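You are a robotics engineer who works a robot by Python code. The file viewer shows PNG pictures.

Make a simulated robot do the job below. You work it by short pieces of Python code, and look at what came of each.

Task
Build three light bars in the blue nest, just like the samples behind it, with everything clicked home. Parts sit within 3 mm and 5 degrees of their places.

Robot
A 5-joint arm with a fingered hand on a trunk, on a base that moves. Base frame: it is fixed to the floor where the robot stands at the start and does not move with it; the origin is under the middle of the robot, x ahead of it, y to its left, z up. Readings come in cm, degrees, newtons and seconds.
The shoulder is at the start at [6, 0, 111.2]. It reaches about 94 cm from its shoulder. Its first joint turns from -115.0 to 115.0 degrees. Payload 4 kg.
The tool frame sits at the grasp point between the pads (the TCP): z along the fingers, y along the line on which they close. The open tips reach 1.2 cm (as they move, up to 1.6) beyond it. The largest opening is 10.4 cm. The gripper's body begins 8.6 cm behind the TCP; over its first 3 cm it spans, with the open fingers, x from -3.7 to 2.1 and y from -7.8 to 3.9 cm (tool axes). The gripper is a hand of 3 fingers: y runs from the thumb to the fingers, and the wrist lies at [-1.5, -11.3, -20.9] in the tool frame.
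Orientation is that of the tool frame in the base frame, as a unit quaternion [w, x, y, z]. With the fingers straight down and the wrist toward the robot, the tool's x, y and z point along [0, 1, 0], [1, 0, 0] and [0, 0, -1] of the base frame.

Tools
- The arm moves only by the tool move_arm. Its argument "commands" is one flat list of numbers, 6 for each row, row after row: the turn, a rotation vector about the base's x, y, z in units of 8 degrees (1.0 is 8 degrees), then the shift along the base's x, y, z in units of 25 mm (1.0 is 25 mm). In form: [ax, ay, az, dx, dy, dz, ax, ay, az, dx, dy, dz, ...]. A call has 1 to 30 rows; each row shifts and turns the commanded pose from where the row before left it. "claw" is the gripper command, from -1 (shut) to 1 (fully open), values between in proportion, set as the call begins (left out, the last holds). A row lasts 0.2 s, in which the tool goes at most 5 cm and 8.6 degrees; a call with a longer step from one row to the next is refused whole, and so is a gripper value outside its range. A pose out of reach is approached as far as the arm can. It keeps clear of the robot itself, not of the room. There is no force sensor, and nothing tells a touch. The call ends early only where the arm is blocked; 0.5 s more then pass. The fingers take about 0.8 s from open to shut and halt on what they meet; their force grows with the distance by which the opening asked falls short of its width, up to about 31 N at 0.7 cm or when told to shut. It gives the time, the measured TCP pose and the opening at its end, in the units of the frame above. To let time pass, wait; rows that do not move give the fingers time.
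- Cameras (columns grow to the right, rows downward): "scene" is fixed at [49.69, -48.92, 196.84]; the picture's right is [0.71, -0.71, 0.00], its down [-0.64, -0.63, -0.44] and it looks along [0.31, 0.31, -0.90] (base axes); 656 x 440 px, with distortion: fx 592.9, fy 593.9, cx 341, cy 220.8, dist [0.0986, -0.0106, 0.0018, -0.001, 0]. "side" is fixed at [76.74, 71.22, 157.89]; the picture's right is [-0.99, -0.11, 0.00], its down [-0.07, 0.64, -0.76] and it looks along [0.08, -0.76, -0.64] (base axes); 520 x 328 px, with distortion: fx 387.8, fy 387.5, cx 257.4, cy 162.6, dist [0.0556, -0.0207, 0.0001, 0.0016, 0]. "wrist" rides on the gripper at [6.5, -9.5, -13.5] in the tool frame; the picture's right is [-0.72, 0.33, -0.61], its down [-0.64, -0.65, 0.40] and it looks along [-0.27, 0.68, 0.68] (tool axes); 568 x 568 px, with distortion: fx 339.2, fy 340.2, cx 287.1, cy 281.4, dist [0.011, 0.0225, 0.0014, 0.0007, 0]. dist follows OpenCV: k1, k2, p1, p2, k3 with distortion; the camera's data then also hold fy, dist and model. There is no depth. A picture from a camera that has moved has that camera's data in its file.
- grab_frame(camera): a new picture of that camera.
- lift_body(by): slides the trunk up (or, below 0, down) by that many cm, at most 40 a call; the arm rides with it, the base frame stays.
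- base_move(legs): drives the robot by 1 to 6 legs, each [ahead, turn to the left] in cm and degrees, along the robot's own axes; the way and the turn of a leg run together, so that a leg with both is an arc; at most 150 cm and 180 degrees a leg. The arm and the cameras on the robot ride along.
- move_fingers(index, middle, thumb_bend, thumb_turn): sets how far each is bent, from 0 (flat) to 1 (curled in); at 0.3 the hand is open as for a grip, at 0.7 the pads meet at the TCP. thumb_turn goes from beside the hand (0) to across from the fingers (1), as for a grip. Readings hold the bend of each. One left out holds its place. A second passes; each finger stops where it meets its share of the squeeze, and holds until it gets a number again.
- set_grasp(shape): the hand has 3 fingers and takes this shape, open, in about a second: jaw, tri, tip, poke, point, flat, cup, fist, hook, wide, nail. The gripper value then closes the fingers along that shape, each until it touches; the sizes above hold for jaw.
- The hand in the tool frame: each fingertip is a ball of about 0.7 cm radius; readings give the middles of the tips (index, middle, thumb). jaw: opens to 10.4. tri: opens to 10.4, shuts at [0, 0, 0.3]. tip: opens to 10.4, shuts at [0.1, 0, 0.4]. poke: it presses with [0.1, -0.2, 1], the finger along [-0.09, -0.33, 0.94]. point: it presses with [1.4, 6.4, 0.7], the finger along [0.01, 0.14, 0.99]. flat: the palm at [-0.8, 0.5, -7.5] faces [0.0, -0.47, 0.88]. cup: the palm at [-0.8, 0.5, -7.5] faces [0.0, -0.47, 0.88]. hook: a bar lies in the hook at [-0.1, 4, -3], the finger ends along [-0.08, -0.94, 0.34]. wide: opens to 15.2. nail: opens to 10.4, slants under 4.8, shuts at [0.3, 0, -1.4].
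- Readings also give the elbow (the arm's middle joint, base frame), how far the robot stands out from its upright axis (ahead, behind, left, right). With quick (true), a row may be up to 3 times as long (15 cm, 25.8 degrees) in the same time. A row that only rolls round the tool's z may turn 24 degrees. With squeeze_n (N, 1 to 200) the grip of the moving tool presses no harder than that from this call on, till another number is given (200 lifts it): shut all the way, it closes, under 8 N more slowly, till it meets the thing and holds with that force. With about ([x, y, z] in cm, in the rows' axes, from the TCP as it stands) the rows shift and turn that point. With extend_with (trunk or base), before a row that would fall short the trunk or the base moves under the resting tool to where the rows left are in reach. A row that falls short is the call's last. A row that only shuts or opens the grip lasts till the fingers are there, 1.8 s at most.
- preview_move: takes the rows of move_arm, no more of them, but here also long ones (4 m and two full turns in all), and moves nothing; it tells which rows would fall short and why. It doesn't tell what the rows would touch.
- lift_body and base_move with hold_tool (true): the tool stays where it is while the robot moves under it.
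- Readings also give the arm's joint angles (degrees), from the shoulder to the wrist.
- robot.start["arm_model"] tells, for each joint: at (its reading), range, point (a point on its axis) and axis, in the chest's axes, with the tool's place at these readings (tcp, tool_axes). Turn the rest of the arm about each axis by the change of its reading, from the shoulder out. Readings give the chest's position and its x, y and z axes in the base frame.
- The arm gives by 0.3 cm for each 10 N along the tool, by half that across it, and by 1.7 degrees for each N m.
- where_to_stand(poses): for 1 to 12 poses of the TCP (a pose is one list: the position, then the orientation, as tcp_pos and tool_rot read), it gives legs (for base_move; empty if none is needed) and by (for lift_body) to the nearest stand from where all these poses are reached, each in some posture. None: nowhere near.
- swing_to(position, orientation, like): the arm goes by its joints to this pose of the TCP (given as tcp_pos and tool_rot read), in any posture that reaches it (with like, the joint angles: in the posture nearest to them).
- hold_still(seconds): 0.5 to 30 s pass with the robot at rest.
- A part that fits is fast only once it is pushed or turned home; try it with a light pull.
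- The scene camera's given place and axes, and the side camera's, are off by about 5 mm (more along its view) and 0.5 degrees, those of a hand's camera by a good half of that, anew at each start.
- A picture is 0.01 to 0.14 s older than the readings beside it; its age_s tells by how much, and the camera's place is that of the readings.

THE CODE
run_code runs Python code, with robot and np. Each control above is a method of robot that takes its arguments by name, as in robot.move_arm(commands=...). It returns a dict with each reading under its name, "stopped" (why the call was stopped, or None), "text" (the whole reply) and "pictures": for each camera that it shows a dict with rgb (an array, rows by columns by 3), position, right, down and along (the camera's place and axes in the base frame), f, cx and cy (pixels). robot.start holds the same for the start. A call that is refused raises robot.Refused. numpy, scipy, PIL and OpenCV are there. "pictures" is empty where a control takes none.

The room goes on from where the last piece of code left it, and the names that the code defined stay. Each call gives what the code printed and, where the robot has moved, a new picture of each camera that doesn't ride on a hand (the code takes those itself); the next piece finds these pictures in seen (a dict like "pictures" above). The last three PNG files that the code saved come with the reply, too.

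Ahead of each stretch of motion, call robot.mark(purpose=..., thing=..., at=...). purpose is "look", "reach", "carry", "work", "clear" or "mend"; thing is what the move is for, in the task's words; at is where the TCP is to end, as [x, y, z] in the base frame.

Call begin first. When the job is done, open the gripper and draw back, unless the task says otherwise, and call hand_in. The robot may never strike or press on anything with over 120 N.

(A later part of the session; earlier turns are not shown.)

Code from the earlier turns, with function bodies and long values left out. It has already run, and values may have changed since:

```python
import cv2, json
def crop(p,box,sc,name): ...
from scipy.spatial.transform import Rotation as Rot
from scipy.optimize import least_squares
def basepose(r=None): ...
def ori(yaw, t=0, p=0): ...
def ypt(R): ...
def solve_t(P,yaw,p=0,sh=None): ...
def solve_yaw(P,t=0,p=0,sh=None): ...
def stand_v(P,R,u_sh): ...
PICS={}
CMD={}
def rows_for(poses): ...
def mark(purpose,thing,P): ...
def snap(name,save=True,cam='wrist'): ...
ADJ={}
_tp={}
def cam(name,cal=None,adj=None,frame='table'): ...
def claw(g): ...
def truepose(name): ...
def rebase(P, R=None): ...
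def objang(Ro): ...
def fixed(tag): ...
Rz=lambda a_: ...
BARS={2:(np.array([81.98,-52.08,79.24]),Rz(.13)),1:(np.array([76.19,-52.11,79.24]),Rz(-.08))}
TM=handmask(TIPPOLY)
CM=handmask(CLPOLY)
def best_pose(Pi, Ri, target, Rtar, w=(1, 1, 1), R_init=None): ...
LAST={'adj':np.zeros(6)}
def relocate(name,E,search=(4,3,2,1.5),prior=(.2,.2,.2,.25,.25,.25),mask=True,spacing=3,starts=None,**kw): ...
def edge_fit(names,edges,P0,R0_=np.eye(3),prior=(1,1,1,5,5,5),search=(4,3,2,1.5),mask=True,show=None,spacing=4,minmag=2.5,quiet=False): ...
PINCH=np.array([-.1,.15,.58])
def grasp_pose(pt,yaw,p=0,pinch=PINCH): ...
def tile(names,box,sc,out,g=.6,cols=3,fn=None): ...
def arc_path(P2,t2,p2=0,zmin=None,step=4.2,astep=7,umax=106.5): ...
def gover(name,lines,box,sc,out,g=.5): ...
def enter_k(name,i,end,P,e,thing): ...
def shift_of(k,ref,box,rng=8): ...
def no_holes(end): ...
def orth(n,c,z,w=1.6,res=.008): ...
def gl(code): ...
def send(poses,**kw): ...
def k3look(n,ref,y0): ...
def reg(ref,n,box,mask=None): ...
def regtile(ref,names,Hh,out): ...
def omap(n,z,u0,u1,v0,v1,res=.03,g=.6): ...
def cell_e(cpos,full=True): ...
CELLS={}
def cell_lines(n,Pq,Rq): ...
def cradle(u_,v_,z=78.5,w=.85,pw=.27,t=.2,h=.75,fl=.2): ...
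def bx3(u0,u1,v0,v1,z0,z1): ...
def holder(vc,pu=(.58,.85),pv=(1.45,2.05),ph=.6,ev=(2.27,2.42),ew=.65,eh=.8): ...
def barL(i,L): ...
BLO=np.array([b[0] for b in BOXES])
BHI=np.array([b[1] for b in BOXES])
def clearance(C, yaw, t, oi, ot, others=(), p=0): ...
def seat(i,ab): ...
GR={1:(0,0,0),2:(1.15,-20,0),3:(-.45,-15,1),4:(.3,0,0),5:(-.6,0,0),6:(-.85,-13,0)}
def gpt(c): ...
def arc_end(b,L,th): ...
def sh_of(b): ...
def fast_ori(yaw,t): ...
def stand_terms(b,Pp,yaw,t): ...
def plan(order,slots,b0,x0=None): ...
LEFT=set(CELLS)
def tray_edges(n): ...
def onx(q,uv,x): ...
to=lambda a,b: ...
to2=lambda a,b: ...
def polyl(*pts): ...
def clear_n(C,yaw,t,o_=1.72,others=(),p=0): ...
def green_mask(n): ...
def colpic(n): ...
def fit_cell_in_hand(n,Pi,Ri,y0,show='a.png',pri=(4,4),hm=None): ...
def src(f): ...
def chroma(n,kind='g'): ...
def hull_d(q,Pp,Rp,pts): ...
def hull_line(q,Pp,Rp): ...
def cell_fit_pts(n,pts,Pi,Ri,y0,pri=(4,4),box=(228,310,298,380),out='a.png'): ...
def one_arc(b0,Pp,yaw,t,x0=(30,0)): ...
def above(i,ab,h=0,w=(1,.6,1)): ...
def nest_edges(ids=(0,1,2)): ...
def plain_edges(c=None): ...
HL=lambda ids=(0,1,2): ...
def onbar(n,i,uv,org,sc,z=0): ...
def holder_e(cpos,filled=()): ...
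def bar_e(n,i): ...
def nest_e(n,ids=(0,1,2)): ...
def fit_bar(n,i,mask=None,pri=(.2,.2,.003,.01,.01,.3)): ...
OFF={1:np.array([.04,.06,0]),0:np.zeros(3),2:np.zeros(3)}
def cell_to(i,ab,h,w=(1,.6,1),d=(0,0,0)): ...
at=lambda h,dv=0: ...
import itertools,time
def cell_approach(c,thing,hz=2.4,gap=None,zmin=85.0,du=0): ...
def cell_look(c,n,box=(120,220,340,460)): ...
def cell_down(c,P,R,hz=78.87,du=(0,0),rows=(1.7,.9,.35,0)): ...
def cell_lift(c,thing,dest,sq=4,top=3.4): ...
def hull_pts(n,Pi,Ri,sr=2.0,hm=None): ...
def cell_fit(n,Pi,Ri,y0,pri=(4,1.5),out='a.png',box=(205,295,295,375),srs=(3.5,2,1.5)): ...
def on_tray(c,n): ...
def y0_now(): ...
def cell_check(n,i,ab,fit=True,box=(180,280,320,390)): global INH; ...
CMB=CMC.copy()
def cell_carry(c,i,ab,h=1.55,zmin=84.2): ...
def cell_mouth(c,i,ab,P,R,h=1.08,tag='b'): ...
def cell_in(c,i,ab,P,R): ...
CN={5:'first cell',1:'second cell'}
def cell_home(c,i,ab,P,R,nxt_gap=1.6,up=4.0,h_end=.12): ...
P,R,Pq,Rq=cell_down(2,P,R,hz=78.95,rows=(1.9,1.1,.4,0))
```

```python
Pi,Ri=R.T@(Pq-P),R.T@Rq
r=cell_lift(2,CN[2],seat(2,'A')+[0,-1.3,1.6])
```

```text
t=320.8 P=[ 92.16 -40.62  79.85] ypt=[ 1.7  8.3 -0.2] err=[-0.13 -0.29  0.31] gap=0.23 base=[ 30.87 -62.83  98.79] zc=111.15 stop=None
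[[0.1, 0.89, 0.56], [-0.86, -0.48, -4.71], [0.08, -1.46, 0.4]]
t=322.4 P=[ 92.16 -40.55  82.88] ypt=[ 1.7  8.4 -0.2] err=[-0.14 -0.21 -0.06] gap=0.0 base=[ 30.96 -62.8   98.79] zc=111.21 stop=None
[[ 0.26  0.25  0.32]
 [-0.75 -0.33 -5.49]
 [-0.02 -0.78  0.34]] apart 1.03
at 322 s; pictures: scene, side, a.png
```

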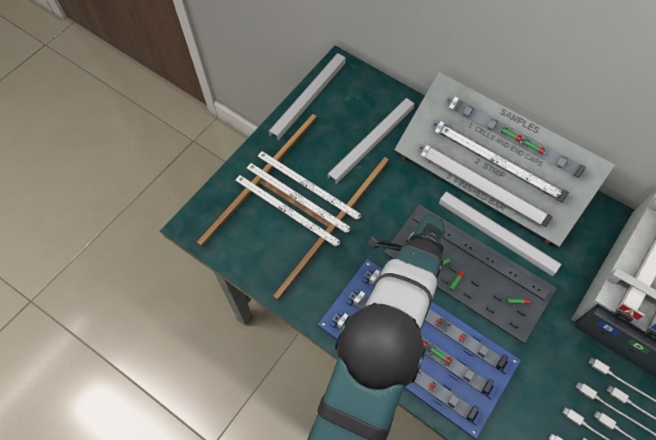

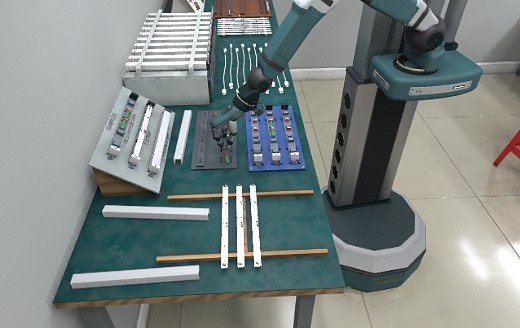

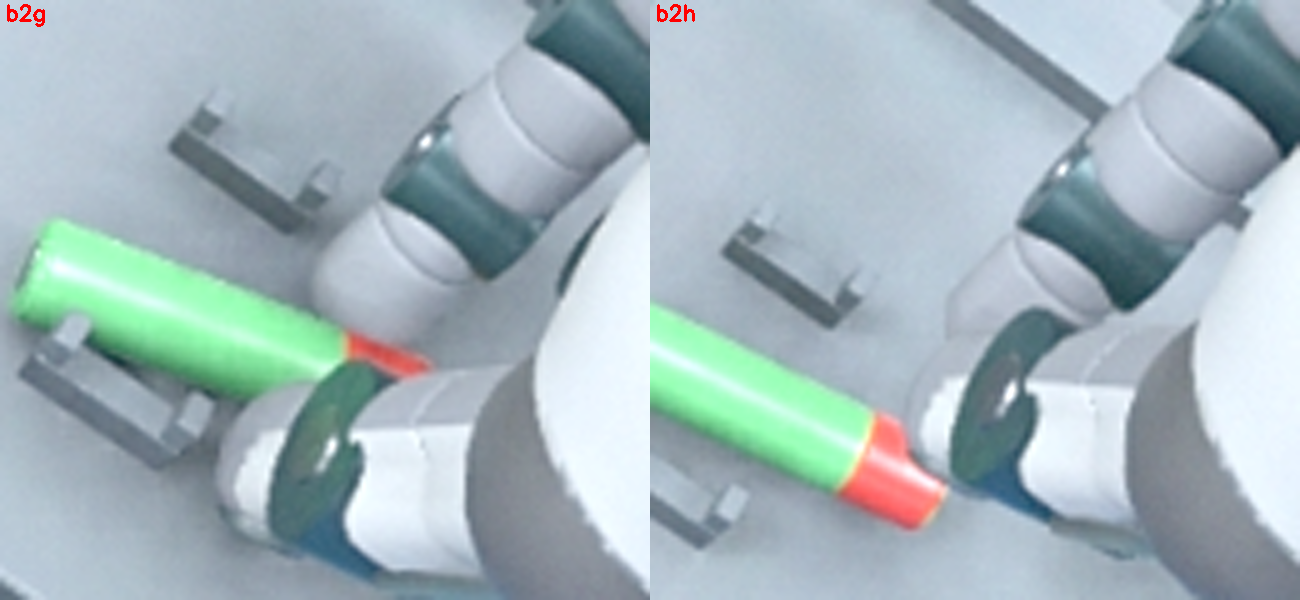

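```python
n='b2h'; LEFT.discard(2)
P,R=relocate(n,tray_edges(n),mask=CM,spacing=1.5,prior=(.3,.3,.3,.1,.1,.1)); LEFT.add(2)
Pq,Rq=edge_fit(n,cell_e,[92.1,-39.3,79.03],Rz(10),prior=(.4,.4,.02,.1,.05,8),mask=CM,spacing=1.5,search=(8,6,3,2,1.5))
gover(n,tray_edges(n)+cell_lines(n,Pq,Rq),(130,270,340,460),5,'a.png',g=.8)
```

```text
reloc [-0.03 -0.01 -0.15  0.01  0.02  0.02] score [18.6 18.6 18.6]
fit [ 92.   -39.12  79.01] angles [10.15 -0.    0.  ] n 77 med 0.33 sd [0.01 0.01 0.02 0.1  0.05 0.29]
at 322 s; pictures: a.png
```

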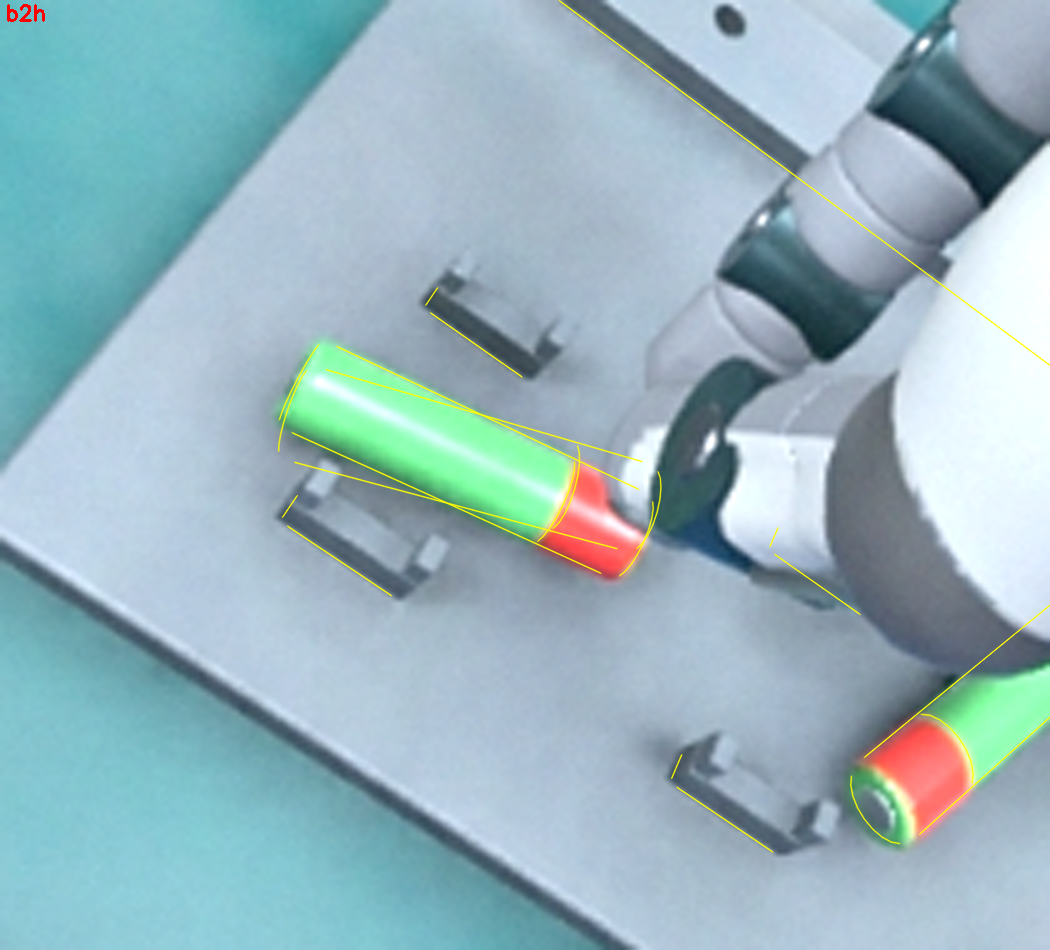

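```python
CELLS[2]=np.array([92.0,-39.12,10.15])
for s_,sk in ((1.0,-10),(1.1,-10),(1.1,-7),(1.15,-7),(1.15,-5),(1.2,-5),(1.2,-3),(1.3,0)):
    GR[2]=(s_,sk,0); Cp,yw=gpt(2); t_=solve_t(Cp,yw,0); print('c2',s_,sk,round(t_,1),clearance(Cp-[0,0,.12],yw,t_,1.5,1.55,others=(3,)).round(2),clearance(Cp-[0,0,.12],yw,t_,1.1,1.1,others=(3,)).round(2))
Pb,Rb=truepose('b2b'); Cb=Pb+Rb@PINCH; print(Cb,clearance(Cb,1.7,8.4,1.5,1.6))
print(BLO[:4],BHI[:4])
```

```text
c2 1.0 -10 9.8 [ 0.02 -0.01] [0.07 0.03]
c2 1.1 -10 9.8 [0.12 0.09] [0.16 0.13]
c2 1.1 -7 7.5 [0.04 0.17] [0.08 0.19]
c2 1.15 -7 7.5 [0.09 0.22] [0.13 0.24]
c2 1.15 -5 6.0 [0.04 0.27] [0.08 0.28]
c2 1.2 -5 6.0 [0.09 0.32] [0.13 0.33]
c2 1.2 -3 4.6 [0.02 0.37] [0.07 0.36]
c2 1.3 0 2.4 [0.01 0.55] [0.07 0.52]
[ 92.44 -40.56  79.09] [0.44 0.49]
[[ 90.4  -39.32  78.5 ]
 [ 90.4  -37.94  78.5 ]
 [ 90.4  -39.3   78.5 ]
 [ 90.4  -44.72  78.5 ]] [[ 90.8  -39.06  79.55]
 [ 90.8  -37.68  79.55]
 [ 90.8  -37.7   78.8 ]
 [ 90.8  -44.46  79.55]]
at 322 s; pictures: none, as the robot has not moved
```

```python
GR[2]=(1.15,-7,0); P,R=truepose('b2h'); rebase(P,R)
Cp,yw=gpt(2); G,Rg=grasp_pose(Cp,yw,0); mark('mend',CN[2],G)
G1,Rg=grasp_pose(Cp+[0,0,1.7],yw,0)
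r=send([(G1+[0,0.03,.5],Rg),(G1+[0,.03,0],Rg)],claw=claw(1.55)); n='b2i'; snap(n,False); print(r['fingertips'])
P,R=relocate(n,tray_edges(n),mask=TM,spacing=1.5,prior=(.3,.3,.3,.1,.1,.1)); print(P+R@PINCH-Cp)
P,R,Pq,Rq=cell_down(2,P,R,hz=78.95,rows=(1.3,.5,0))
```

```text
t=323.3 P=[ 92.06 -40.04  81.77] ypt=[ 3.1  7.7 -0.1] err=[0.   0.16 0.18] gap=1.63 base=[ 30.97 -62.79  98.79] zc=111.21 stop=None
[[0.06, 1.33, 0.42], [-0.85, -0.35, -4.67], [0.02, -1.61, 0.16]]
reloc [ 0.01 -0.04 -0.08 -0.02  0.08  0.03] score [18.5 18.5 18.5]
[0.05 0.07 1.79]
t=324.4 P=[ 92.09 -40.2   79.77] ypt=[ 3.1  7.7 -0.1] err=[0.04 0.04 0.23] gap=1.78 base=[ 30.95 -62.81  98.78] zc=111.22 stop=None
reloc [-0.1   0.09  0.12 -0.04  0.08  0.04] score [10.4 10.3]
fit [ 92.28 -39.35  79.04] angles [ 7.65  0.   -0.  ] n 83 med 0.14 sd [0.01 0.01 0.02 0.1  0.05 0.26]
pinch err [0.01 0.12 0.33] cell in tool [0.64 0.27 0.92] [[-0.09, 1.47, 0.37], [-0.85, -0.35, -4.67], [0.02, -1.61, 0.16]]
at 324 s; pictures: scene, side, a.png
```

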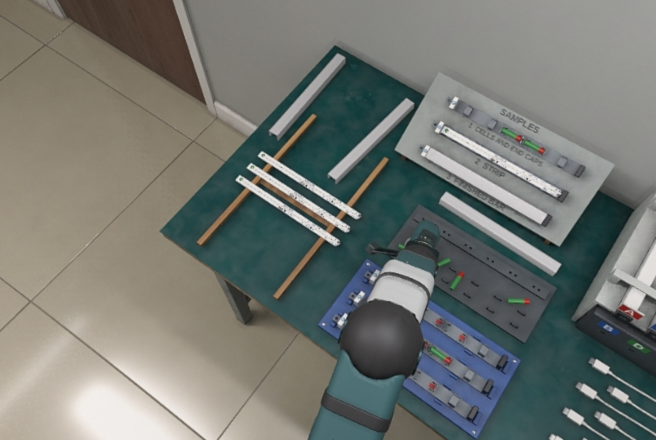

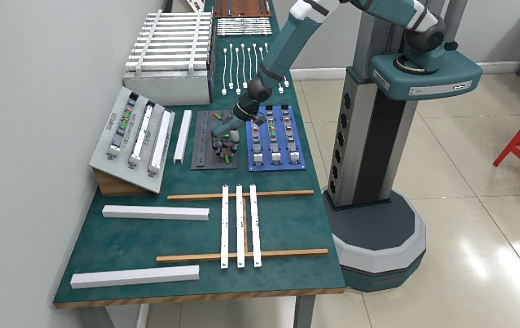

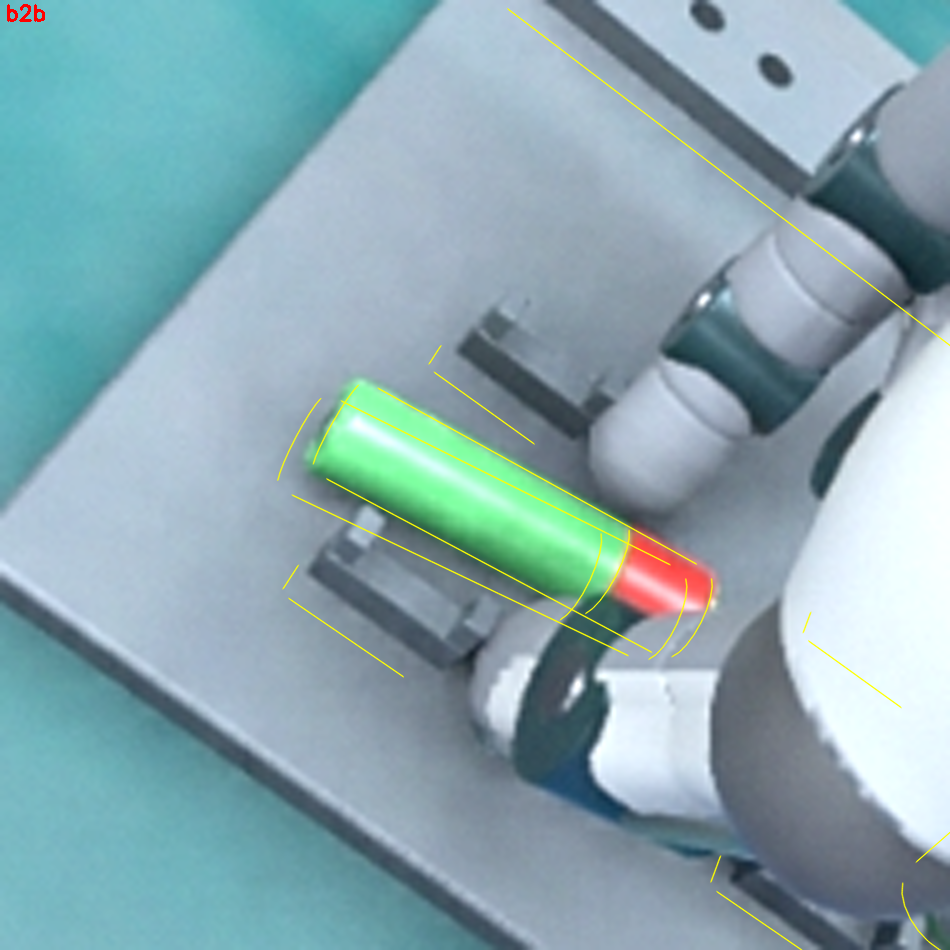

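```python
_snap0=snap
def snap(name,save=False,cam='wrist'):
    _tp.pop(name,None); ADJ.pop(name,None); return _snap0(name,save,cam)
n='b2b'; _tp.pop(n); LAST['adj']=ADJ['b2i'].copy(); LEFT.discard(2)
P,R=relocate(n,tray_edges(n),mask=TM,spacing=1.5,prior=(.3,.3,.3,.1,.1,.1)); LEFT.add(2)
Pq,Rq=edge_fit(n,cell_e,[92.,-39.12,79.03],Rz(9),prior=(.4,.4,.02,.1,.05,4),mask=TM,spacing=1.5,search=(4,3,2,1.5))
print('pinch',P+R@PINCH,'cell in tool',R.T@(Pq-P),'lag',P-CMD['P'])
gover(n,tray_edges(n)+cell_lines(n,Pq,Rq),(150,240,340,430),5,'a.png',g=.8)
```

```text
reloc [-0.07 -0.01 -0.09 -0.02  0.06 -0.02] score [19. 19. 19. 19.]
fit [ 91.97 -39.09  79.03] angles [ 9.53  0.   -0.  ] n 92 med 0.25 sd [0.01 0.01 0.02 0.1  0.05 0.25]
pinch [ 92.24 -40.23  79.07] cell in tool [ 1.04 -0.06  0.78] lag [0.03 0.02 0.12]
at 324 s; pictures: a.png
```

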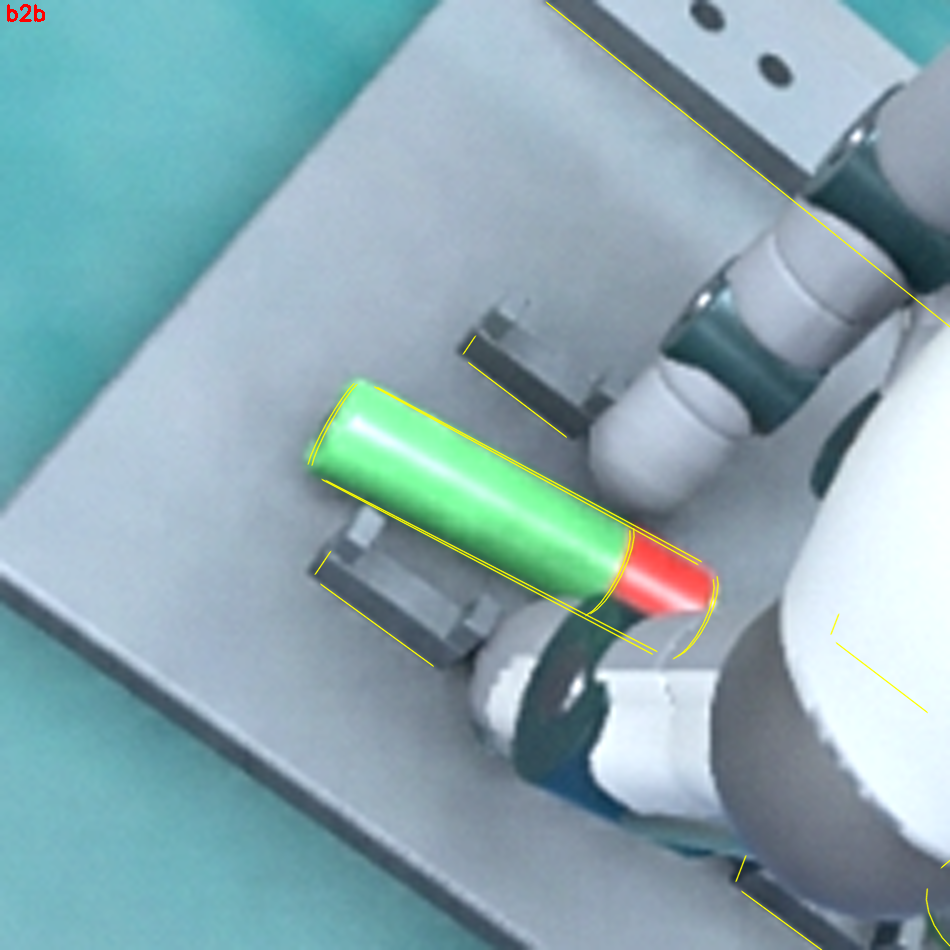

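```python
Pi,Ri=R.T@(Pq-P),R.T@Rq
def cell_lift(c,thing,dest,sq=4,top=3.4):
    G,Rg=CMD['P'].copy(),CMD['R']
    r=send([(G,Rg)],claw=-1,squeeze_n=sq); print(r['fingertips']); snap('b%dg'%c,False)
    f_=np.array(r['fingertips']); assert f_[0,1]-f_[2,1]>1.7
    mark('carry',thing,dest)
    ps=[G+[0,0,z_] for z_ in (.1,.18,.26,.4,.7,1.3,2.2,top)]
    r=send([(p,Rg) for p in ps]); f_=np.array(r['fingertips']); print(f_,'apart',f_[0,1]-f_[2,1])
    snap('b%dh'%c,False); tile(['b%dg'%c,'b%dh'%c],(180,280,330,400),4,'a.png',cols=2); return r
r=cell_lift(2,CN[2],seat(2,'A')+[0,-1.1,1.6])
```

```text
t=325.1 P=[ 92.07 -40.1   79.71] ypt=[ 3.1  7.7 -0.1] err=[0.02 0.14 0.17] gap=1.52 base=[ 30.95 -62.81  98.78] zc=111.22 stop=None
[[0.08, 0.95, 0.22], [-0.93, -0.33, -5.27], [-0.03, -1.23, 0.17]]
t=327.1 P=[ 92.16 -40.25  82.97] ypt=[ 3.1  7.7 -0.3] err=[ 0.11 -0.02  0.03] gap=0.55 base=[ 30.96 -62.8   98.79] zc=111.21 stop=None
[[ 0.14  0.95  0.41]
 [-0.88 -0.27 -5.37]
 [ 0.04 -1.08  0.35]] apart 2.0300000000000002
at 327 s; pictures: scene, side, a.png
```

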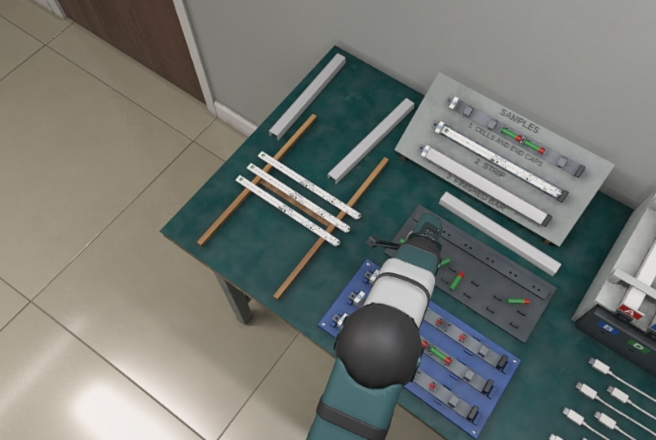

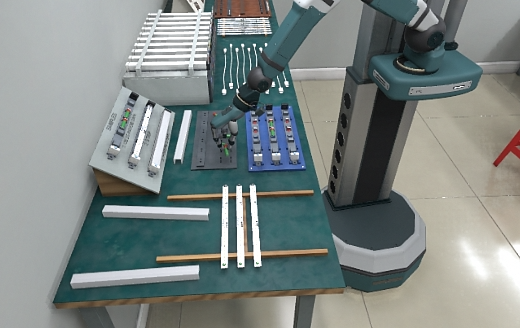

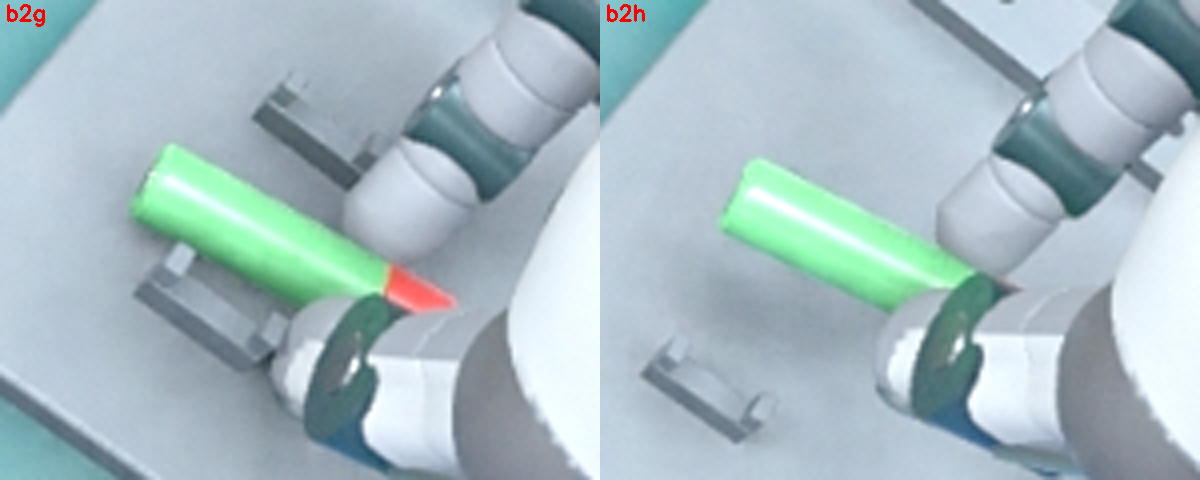

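```python
LEFT.discard(2); n='b2h'; P,R=relocate(n,tray_edges(n),mask=CMB,spacing=1.5,prior=(.3,.3,.3,.1,.1,.1))
y0=y0_now(); print(y0)
pa=cell_fit(n,Pi+[0,0,.1],Ri@Rz(3),y0,pri=(10,.3),box=(190,295,295,375),out='a.png')
pb=cell_fit(n,*pa,y0,pri=(10,10),box=(190,295,295,375),out='b.png')
fixed('n4')
tile(['n4side'],(200,125,250,170),16,'c.png',g=.9,cols=1,fn=lambda k:[hull_line(cam(k),P+R@pa[0],R@pa[1])])
```

```text
reloc [-0.09  0.01 -0.07 -0.01  0.06  0.01] score [19.2 19.2 19.2 19.2 19.2 19.2]
0.10499999999999995
n 122 res -0.12 0.17 pinch pt [-0.08  0.11  0.91 -1.16 -0.05] centre in hand [ 0.98 -0.05  1.05] world [ 91.98 -39.17  82.01] [11.41 -0.03 -0.12] tool [ 3.05  7.66 -0.18]
n 123 res -0.04 0.14 pinch pt [-0.04  0.11  0.91 -2.93 -5.44] centre in hand [0.97 0.01 1.15] world [ 92.04 -39.16  81.92] [ 8.45 -5.45 -0.4 ] tool [ 3.05  7.66 -0.18]
at 327 s; pictures: a.png, b.png, c.png
```

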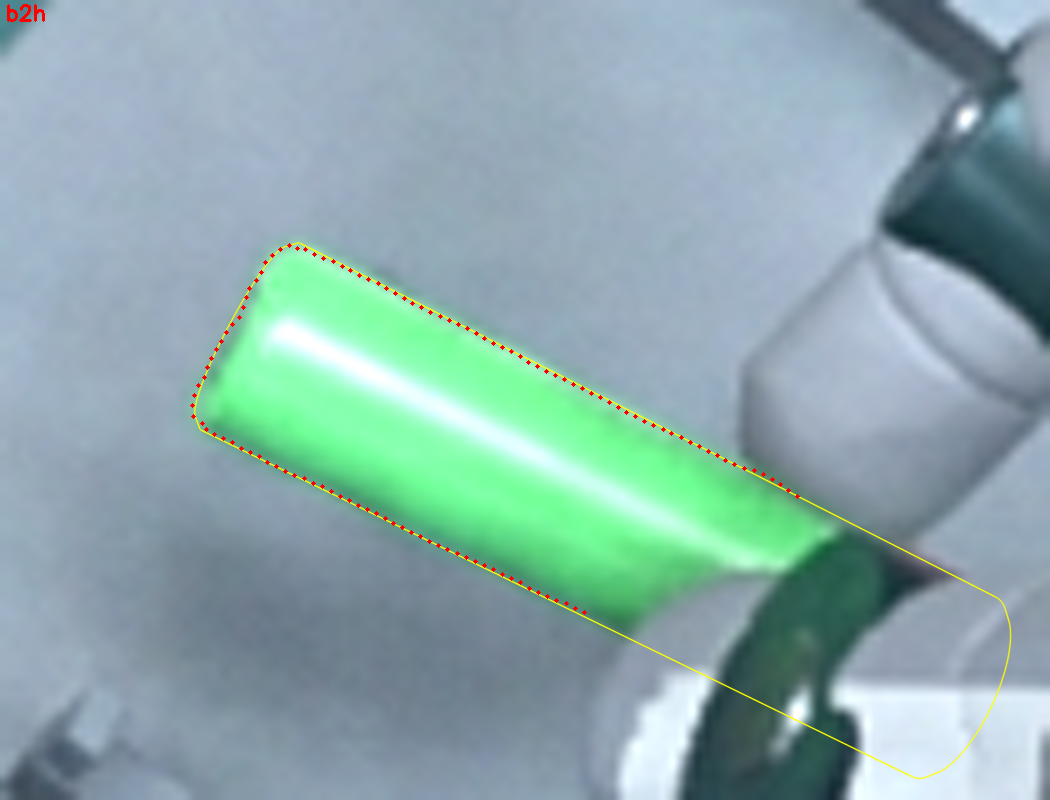

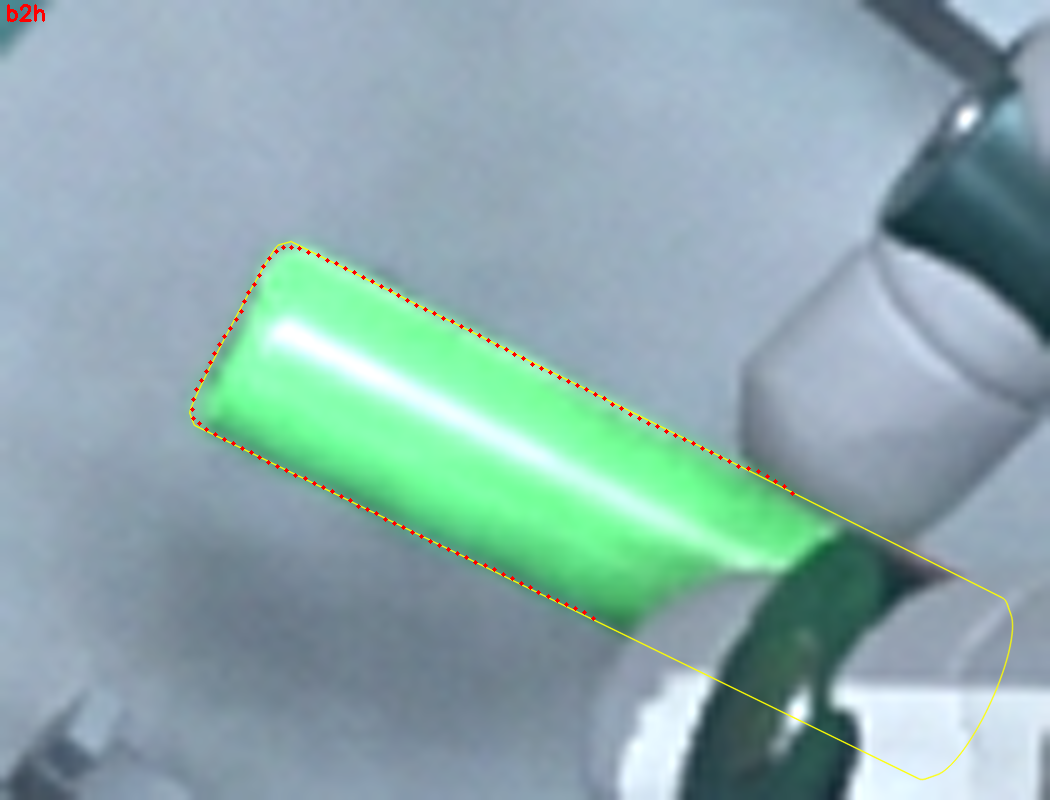

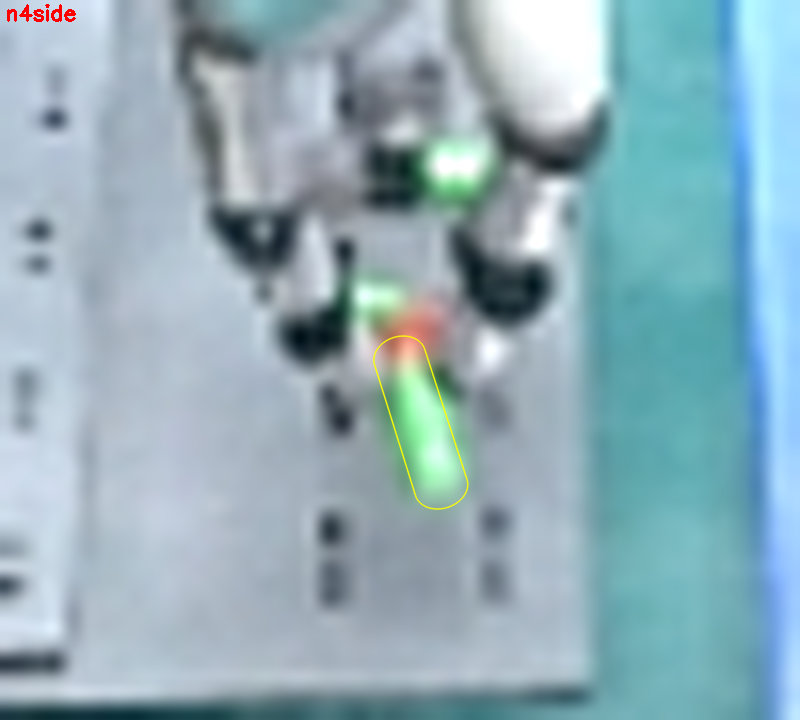

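```python
INH=pb; WT=(.35,.6,1)
def cell_carry(c,i,ab,h=1.55,zmin=84.2,w=(1,.6,1)):
    G,Rg=best_pose(*INH,seat(i,ab)+OFF[i]+[0,0,h],BARS[i][1],w=w,R_init=CMD['R']); e=ypt(Rg)
    ps=arc_path(G+[0,0,1.5],e[1],e[2],zmin=zmin); ps=ps[:-1]+[(.5*(ps[-1][0]+ps[-2][0])-[0,0,.1],Rg),(G+[0,0,.9],Rg),(G+[0,0,.25],Rg),(G,Rg)]
    ps=[(p,ori(solve_yaw(p,ypt(R_)[1],ypt(R_)[2]),*ypt(R_)[1:])) for p,R_ in ps[:-3]]+ps[-3:]
    pv=robot.preview_move(commands=rows_for(ps))['text']; assert pv.startswith('every'),pv
    r=send(ps); print(len(ps),r['fingertips']); n='p%da'%c; snap(n,False); return cell_check(n,i,ab)
cv2.line(CMB,(220,328),(265,348),1,28)
P,R=cell_carry(2,2,'A',h=1.75,zmin=84.5,w=WT)
```

```text
left over [-6.66 -0.01 -0.57] tool [-5.92  6.42  0.06]
t=329.3 P=[ 81.81 -52.4   82.69] ypt=[-5.8  6.2  0.2] err=[-0.08  0.04 -0.04] gap=0.0 base=[ 30.97 -62.8   98.79] zc=111.21 stop=None
8 [[0.11, 0.7, 0.5], [-0.96, -0.36, -4.74], [0.12, -0.74, 0.42]]
reloc [ 0.06 -0.1  -0.15 -0.14  0.03  0.04] score [21.9 21.9 21.9 20.3 21.9]
n 12 res -0.2 0.69 pinch pt [-0.05  0.15  1.76 -0.01  0.07] centre in hand [0.99 0.05 2.  ] world [ 82.05 -51.27  80.72] [-0.26 -6.89  0.17] tool [-5.78  6.1   0.24]
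cell - seat [0.05 0.08 0.78] [-0.26 -6.89  0.17]
at 329 s; pictures: scene, side, a.png
```

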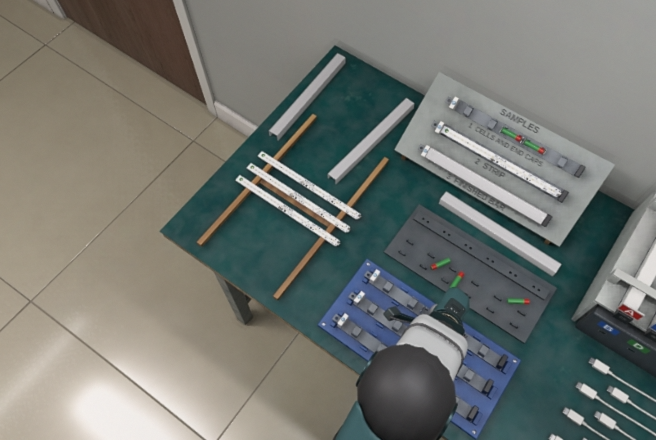

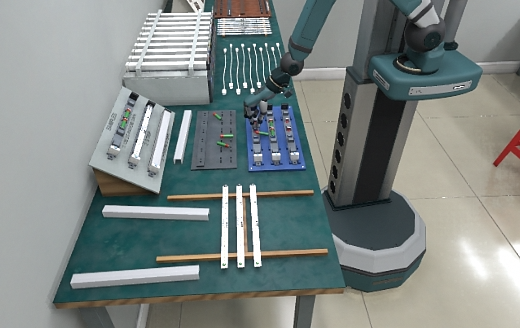

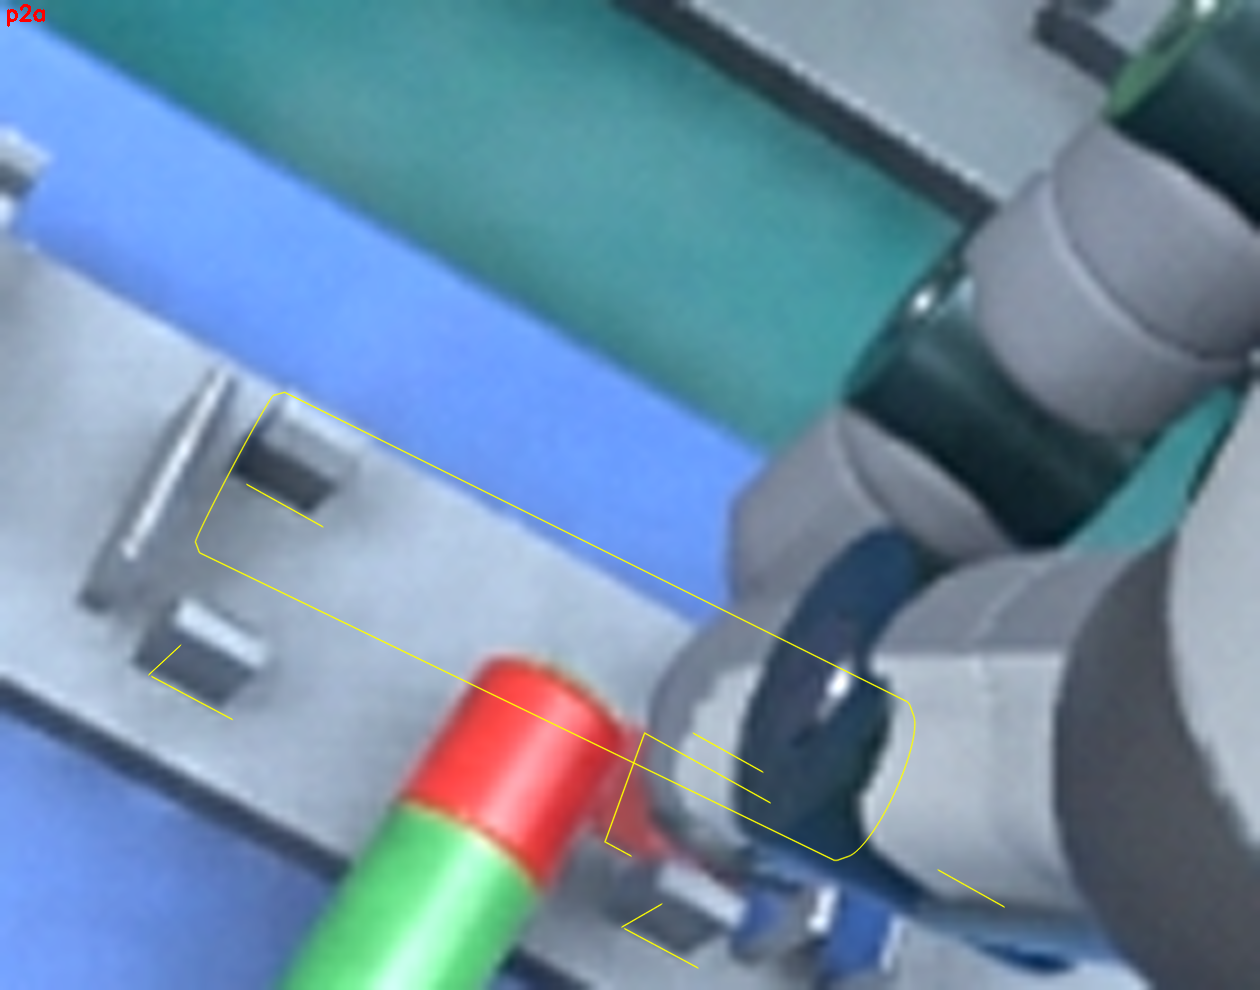

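```python
snap('p2x'); n='p2x'
hm=CM.copy(); cv2.circle(hm,(225,375),40,1,-1)
P,R=relocate(n,nest_e(n),mask=hm,spacing=2,prior=(.2,.2,.2,.2,.2,.2))
gover(n,nest_e(n),(60,220,380,540),3,'a.png',g=.9)
tile(['p2a','p2x'],(150,320,290,460),5,'b.png',g=.9,cols=2)
fixed('n5'); crop(PICS['n5side'],(235,100,310,175),12,'c.png')
```

```text
reloc [ 0.06 -0.1  -0.14 -0.17  0.05  0.03] score [22.2 22.2 22.2 22.2]
at 329 s; pictures: a.png, b.png, c.png
```

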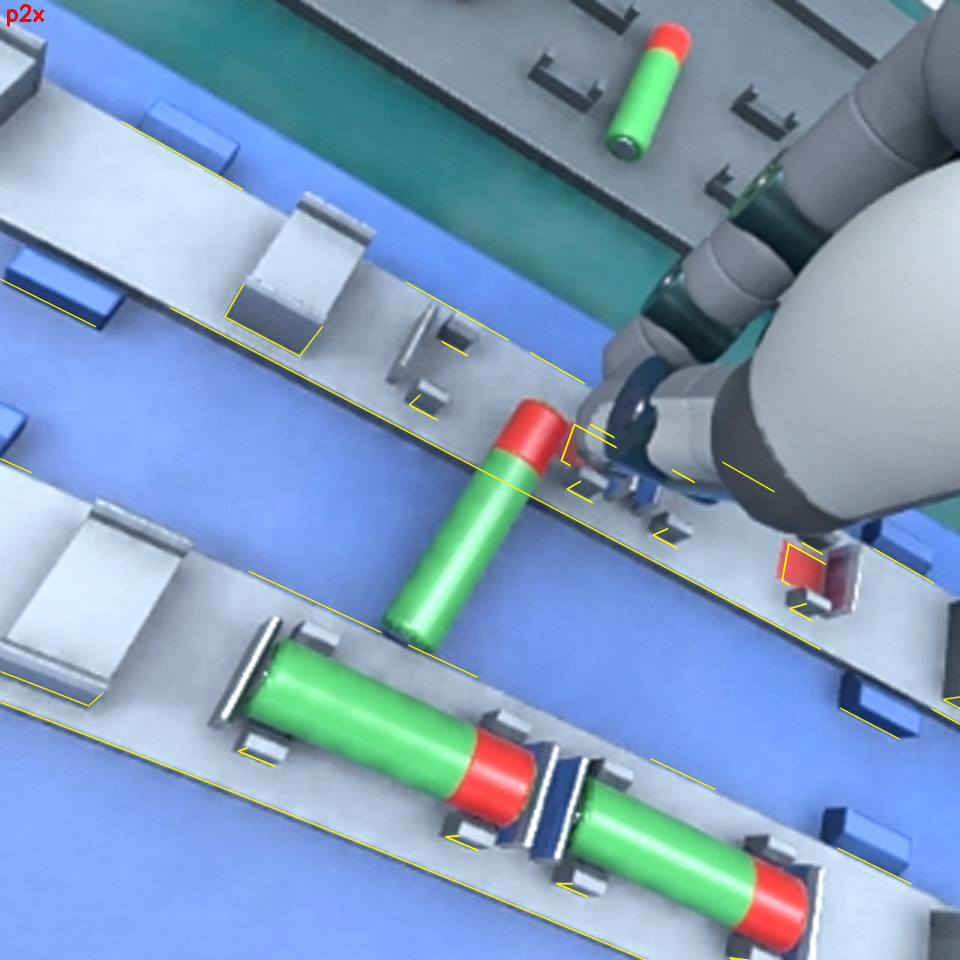

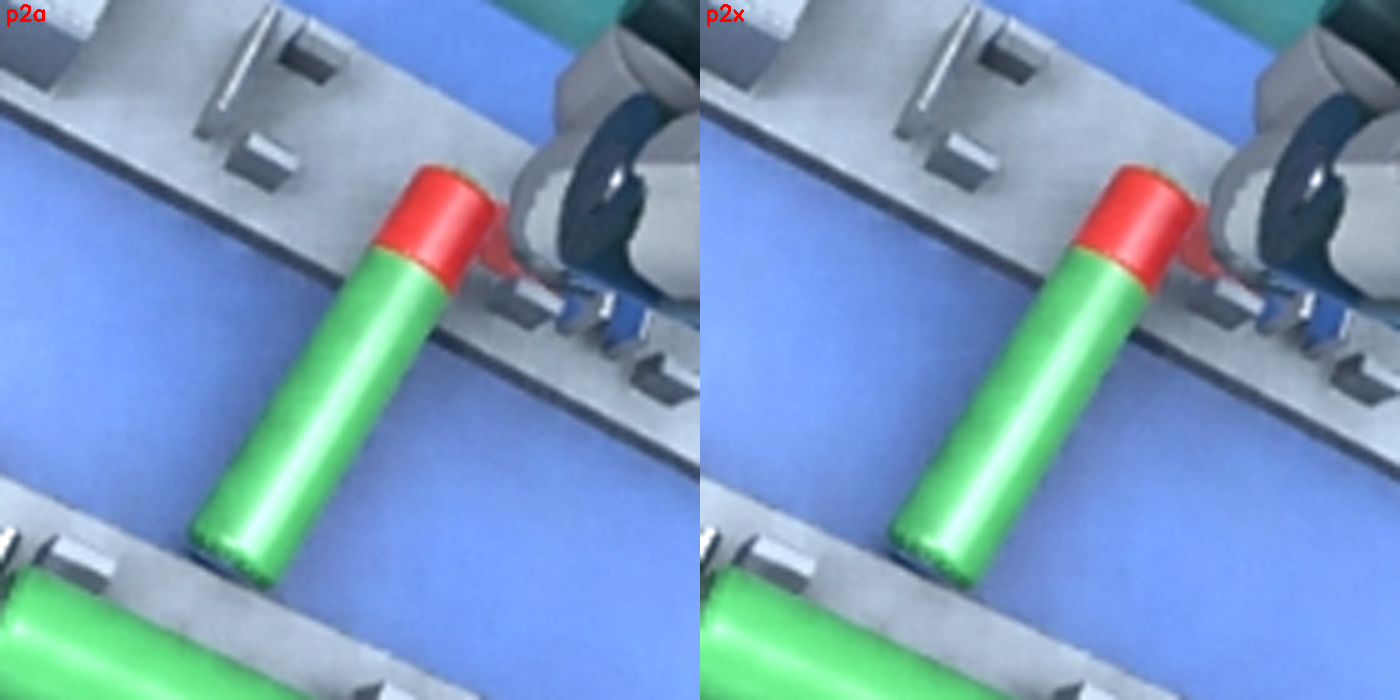

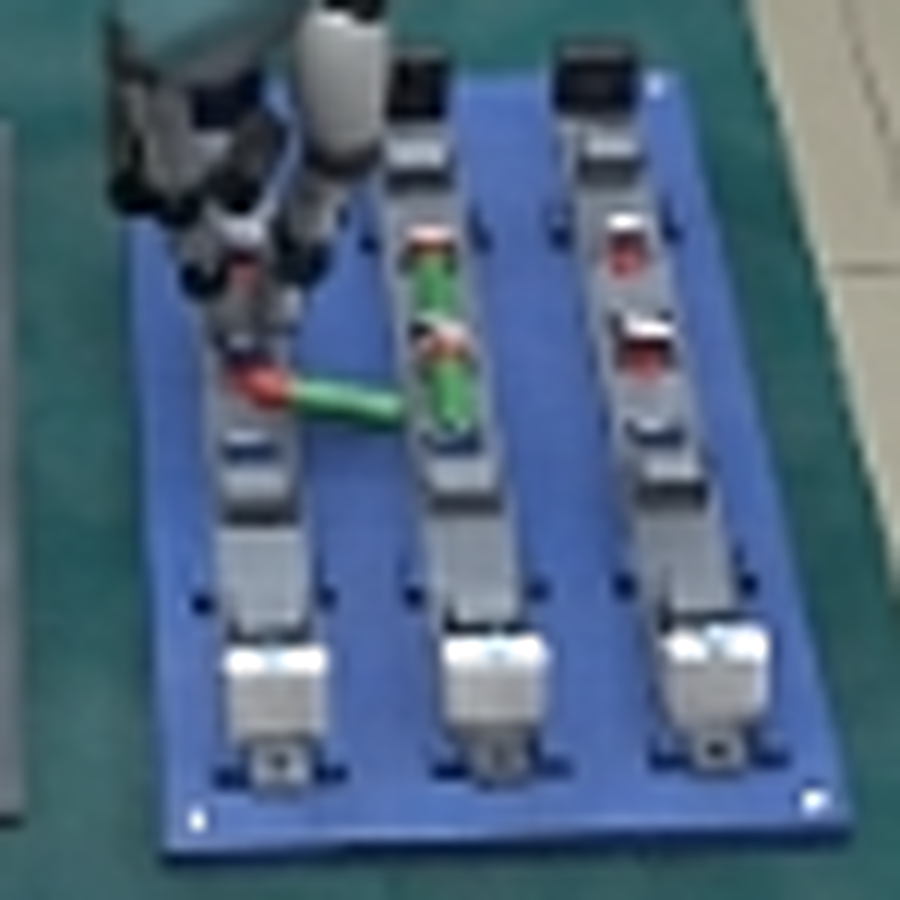

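```python
n='p2x'
P,R=relocate(n,nest_e(n,(0,1)),mask=hm,spacing=2,prior=(.2,.2,.2,.2,.2,.2))
for i in range(3):
    Pb,Rb=fit_bar(n,i,mask=hm); print(i,Pb-BARS[i][0],objang(Rb),objang(BARS[i][1]))
q=cam(n); ZF=78.99; ue=BARS[2][0][0]-1.3
def propped(x):  # u of green end's lowest point, v, yaw
    a_=Rz(x[2])@[0,-1,0]; d=(ue-x[0])/a_[0]; tl=np.arctan2(79.42-ZF,d); Rc=Rz(x[2])@Rot.from_euler('x',-tl).as_matrix()
    return np.array([x[0],x[1],ZF])+Rc@[0,-2.15,.525],Rc
pp=np.array([(1105,195),(1060,260),(1000,350),(940,450),(895,530),(1190,215),(1160,280),(1090,390),(1030,490),(985,570),(1135,167),(1165,178),(905,558),(950,583)])
pts=(pp-[700,0]+.5)/5-.5+[150,320]
o=least_squares(lambda x:hull_d(q,*propped(x),pts),[77.7,-51.2,87]); Pq,Rq=propped(o.x); print(o.x,Pq,objang(Rq),o.fun.round(2))
P2,R2=edge_fit(n,cell_e,Pq,Rq,prior=(.3,.3,.02,.5,.5,3),mask=CM,spacing=1.5,search=(3,2,1.5))
gover(n,[hull_line(q,Pq,Rq)]+cell_lines(n,P2,R2),(150,320,290,460),7,'a.png',g=.9)
```

```text
reloc [ 0.03  0.16  0.16 -0.15  0.21 -0.01] score [22.6 22.6 22.6 22.6]
0 [0. 0. 0.] [0.03 0.   0.  ] [0.03 0.   0.  ]
1 [-0.   -0.01 -0.  ] [ 0.03 -0.    0.  ] [0.02 0.   0.  ]
2 [ 0.11 -0.01  0.  ] [ 0.03 -0.   -0.  ] [0.13 0.   0.  ]
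[ 77.8  -50.84  82.31] [ 79.84 -51.11  79.82] [82.31 -8.34  0.  ] [-0.84 -0.19  0.31 -0.25 -1.21 -0.8   0.3  -0.61 -0.81 -0.46  0.07  0.34  0.15 -0.26]
fit [ 79.91 -51.12  79.81] angles [81.75 -8.47 -0.  ] n 122 med 0.17 sd [0.02 0.01 0.02 0.5  0.49 0.2 ]
at 329 s; pictures: a.png
```

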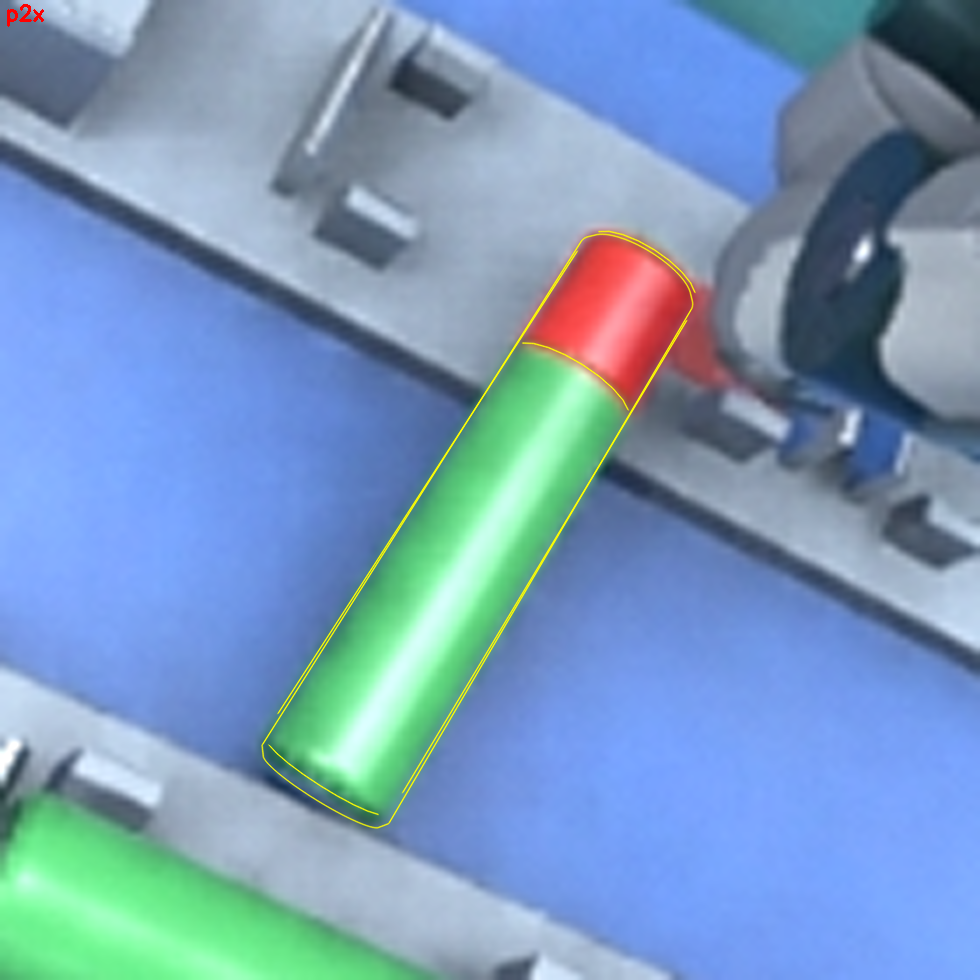

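```python
BARS[2]=(BARS[2][0]+[.08,0,0],Rz(-.1)@BARS[2][1]); C2=(P2.copy(),R2.copy())
TASK={2:(C2[0]+C2[1]@[0,.15,.05],82.,8.4,0.),6:(*gpt(6),0,0.),3:(*gpt(3),0,180.),4:(*gpt(4),0,0.)}
def plan2(order,slots,b0,end=None):
    def f(x,full=False):
        b=b0; res=[]; out=[]
        for k_,(c,s_) in enumerate(zip(order,slots)):
            pk,yw,dt,yp=TASK[c]; t,L1,h1,L2,h2=x[5*k_:5*k_+5]; b1=arc_end(b,L1,h1); b=arc_end(b1,L2,h2)
            res+=stand_terms(b1,pk,yw,t)+stand_terms(b,seat(*s_)+[0,0,.3],yp,t+dt)+[t/15,L1/25,h1/12,L2/25,h2/12,max(0,8-abs(t))*(c==3)]
            out.append((c,s_,round(float(t),1),np.round([L1,h1,L2,h2]).tolist(),b1.round(1).tolist(),b.round(1).tolist()))
        return out if full else np.array(res)
    x0=[]; v_=b0[1]
    for c,s_ in zip(order,slots):
        pk,yw,dt,yp=TASK[c]; t={4:-35,2:-35,3:-12}.get(c,0); v1=stand_v(pk,fast_ori(yw,t),38)-6; v2=stand_v(seat(*s_),fast_ori(yp,t+dt),38)-6; x0+=[t,v1-v_,0,v2-v1,0]; v_=v2
    o=least_squares(f,x0,max_nfev=40); return o.cost,f(o.x,True)
b0=basepose(); res=[]; t0=time.time(); SL=[(0,'A'),(0,'B'),(2,'A'),(2,'B')]
for order in ([2,6,3,4],[2,3,6,4],[2,4,3,6],[2,6,4,3],[2,3,4,6]):
    for sl in itertools.permutations(SL):
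        if sl[order.index(3)][0]==2 or time.time()-t0>80: continue
        res.append(plan2(order,sl,b0))
res.sort(key=lambda x:x[0])
for c_,out in res[:4]:
    print(round(c_,1))
    for o in out: print('  ',o)
```

```text
35.8
   (2, (2, 'A'), -22.9, [-52.0, 1.0, 73.0, -12.0], [39.5, -113.9, 100.1], [34.6, -41.6, 87.6])
   (3, (0, 'A'), -20.9, [-33.0, -4.0, 32.0, -6.0], [32.0, -74.8, 83.6], [37.3, -42.8, 77.8])
   (6, (0, 'B'), 2.9, [-60.0, 5.0, 34.0, 13.0], [27.3, -101.6, 83.0], [27.8, -67.4, 95.5])
   (4, (2, 'B'), -37.2, [-53.0, 17.0, 92.0, -45.0], [40.5, -118.6, 112.5], [40.6, -28.6, 67.4])
36.0
   (2, (2, 'B'), -21.0, [-55.0, 2.0, 69.0, -11.0], [40.4, -117.2, 100.9], [33.9, -49.1, 89.9])
   (3, (0, 'A'), -20.6, [-26.0, -2.0, 32.0, -9.0], [33.4, -74.8, 87.6], [37.3, -42.9, 78.4])
   (6, (0, 'B'), 2.7, [-59.0, 3.0, 34.0, 14.0], [26.6, -101.4, 80.9], [27.7, -67.2, 95.4])
   (4, (2, 'A'), -37.2, [-53.0, 17.0, 98.0, -45.0], [40.5, -118.6, 112.5], [40.6, -23.2, 67.4])
37.7
   (2, (2, 'A'), -24.8, [-48.0, 4.0, 71.0, -17.0], [40.0, -109.7, 102.9], [34.8, -39.6, 85.5])
   (6, (0, 'B'), 5.9, [-68.0, -2.0, 37.0, 13.0], [28.1, -107.5, 83.2], [28.1, -70.7, 96.7])
   (4, (2, 'B'), -37.1, [-50.0, 16.0, 92.0, -45.0], [40.6, -118.7, 112.4], [40.6, -28.6, 67.5])
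   (3, (0, 'A'), -28.3, [-41.0, 2.0, 31.0, -1.0], [25.7, -67.0, 70.0], [36.3, -38.3, 69.4])
38.3
   (2, (2, 'B'), -26.4, [-46.0, 3.0, 64.0, -18.0], [39.0, -107.9, 101.3], [36.1, -43.8, 83.7])
   (6, (0, 'B'), 7.5, [-67.0, -1.0, 38.0, 14.0], [28.5, -110.6, 83.2], [28.3, -72.4, 97.2])
   (4, (2, 'A'), -37.1, [-48.0, 15.0, 98.0, -45.0], [40.6, -118.7, 112.4], [40.6, -23.3, 67.5])
   (3, (0, 'A'), -29.5, [-46.0, 3.0, 31.0, -1.0], [24.2, -66.1, 70.5], [34.8, -36.6, 69.9])
at 329 s; pictures: none, as the robot has not moved
```

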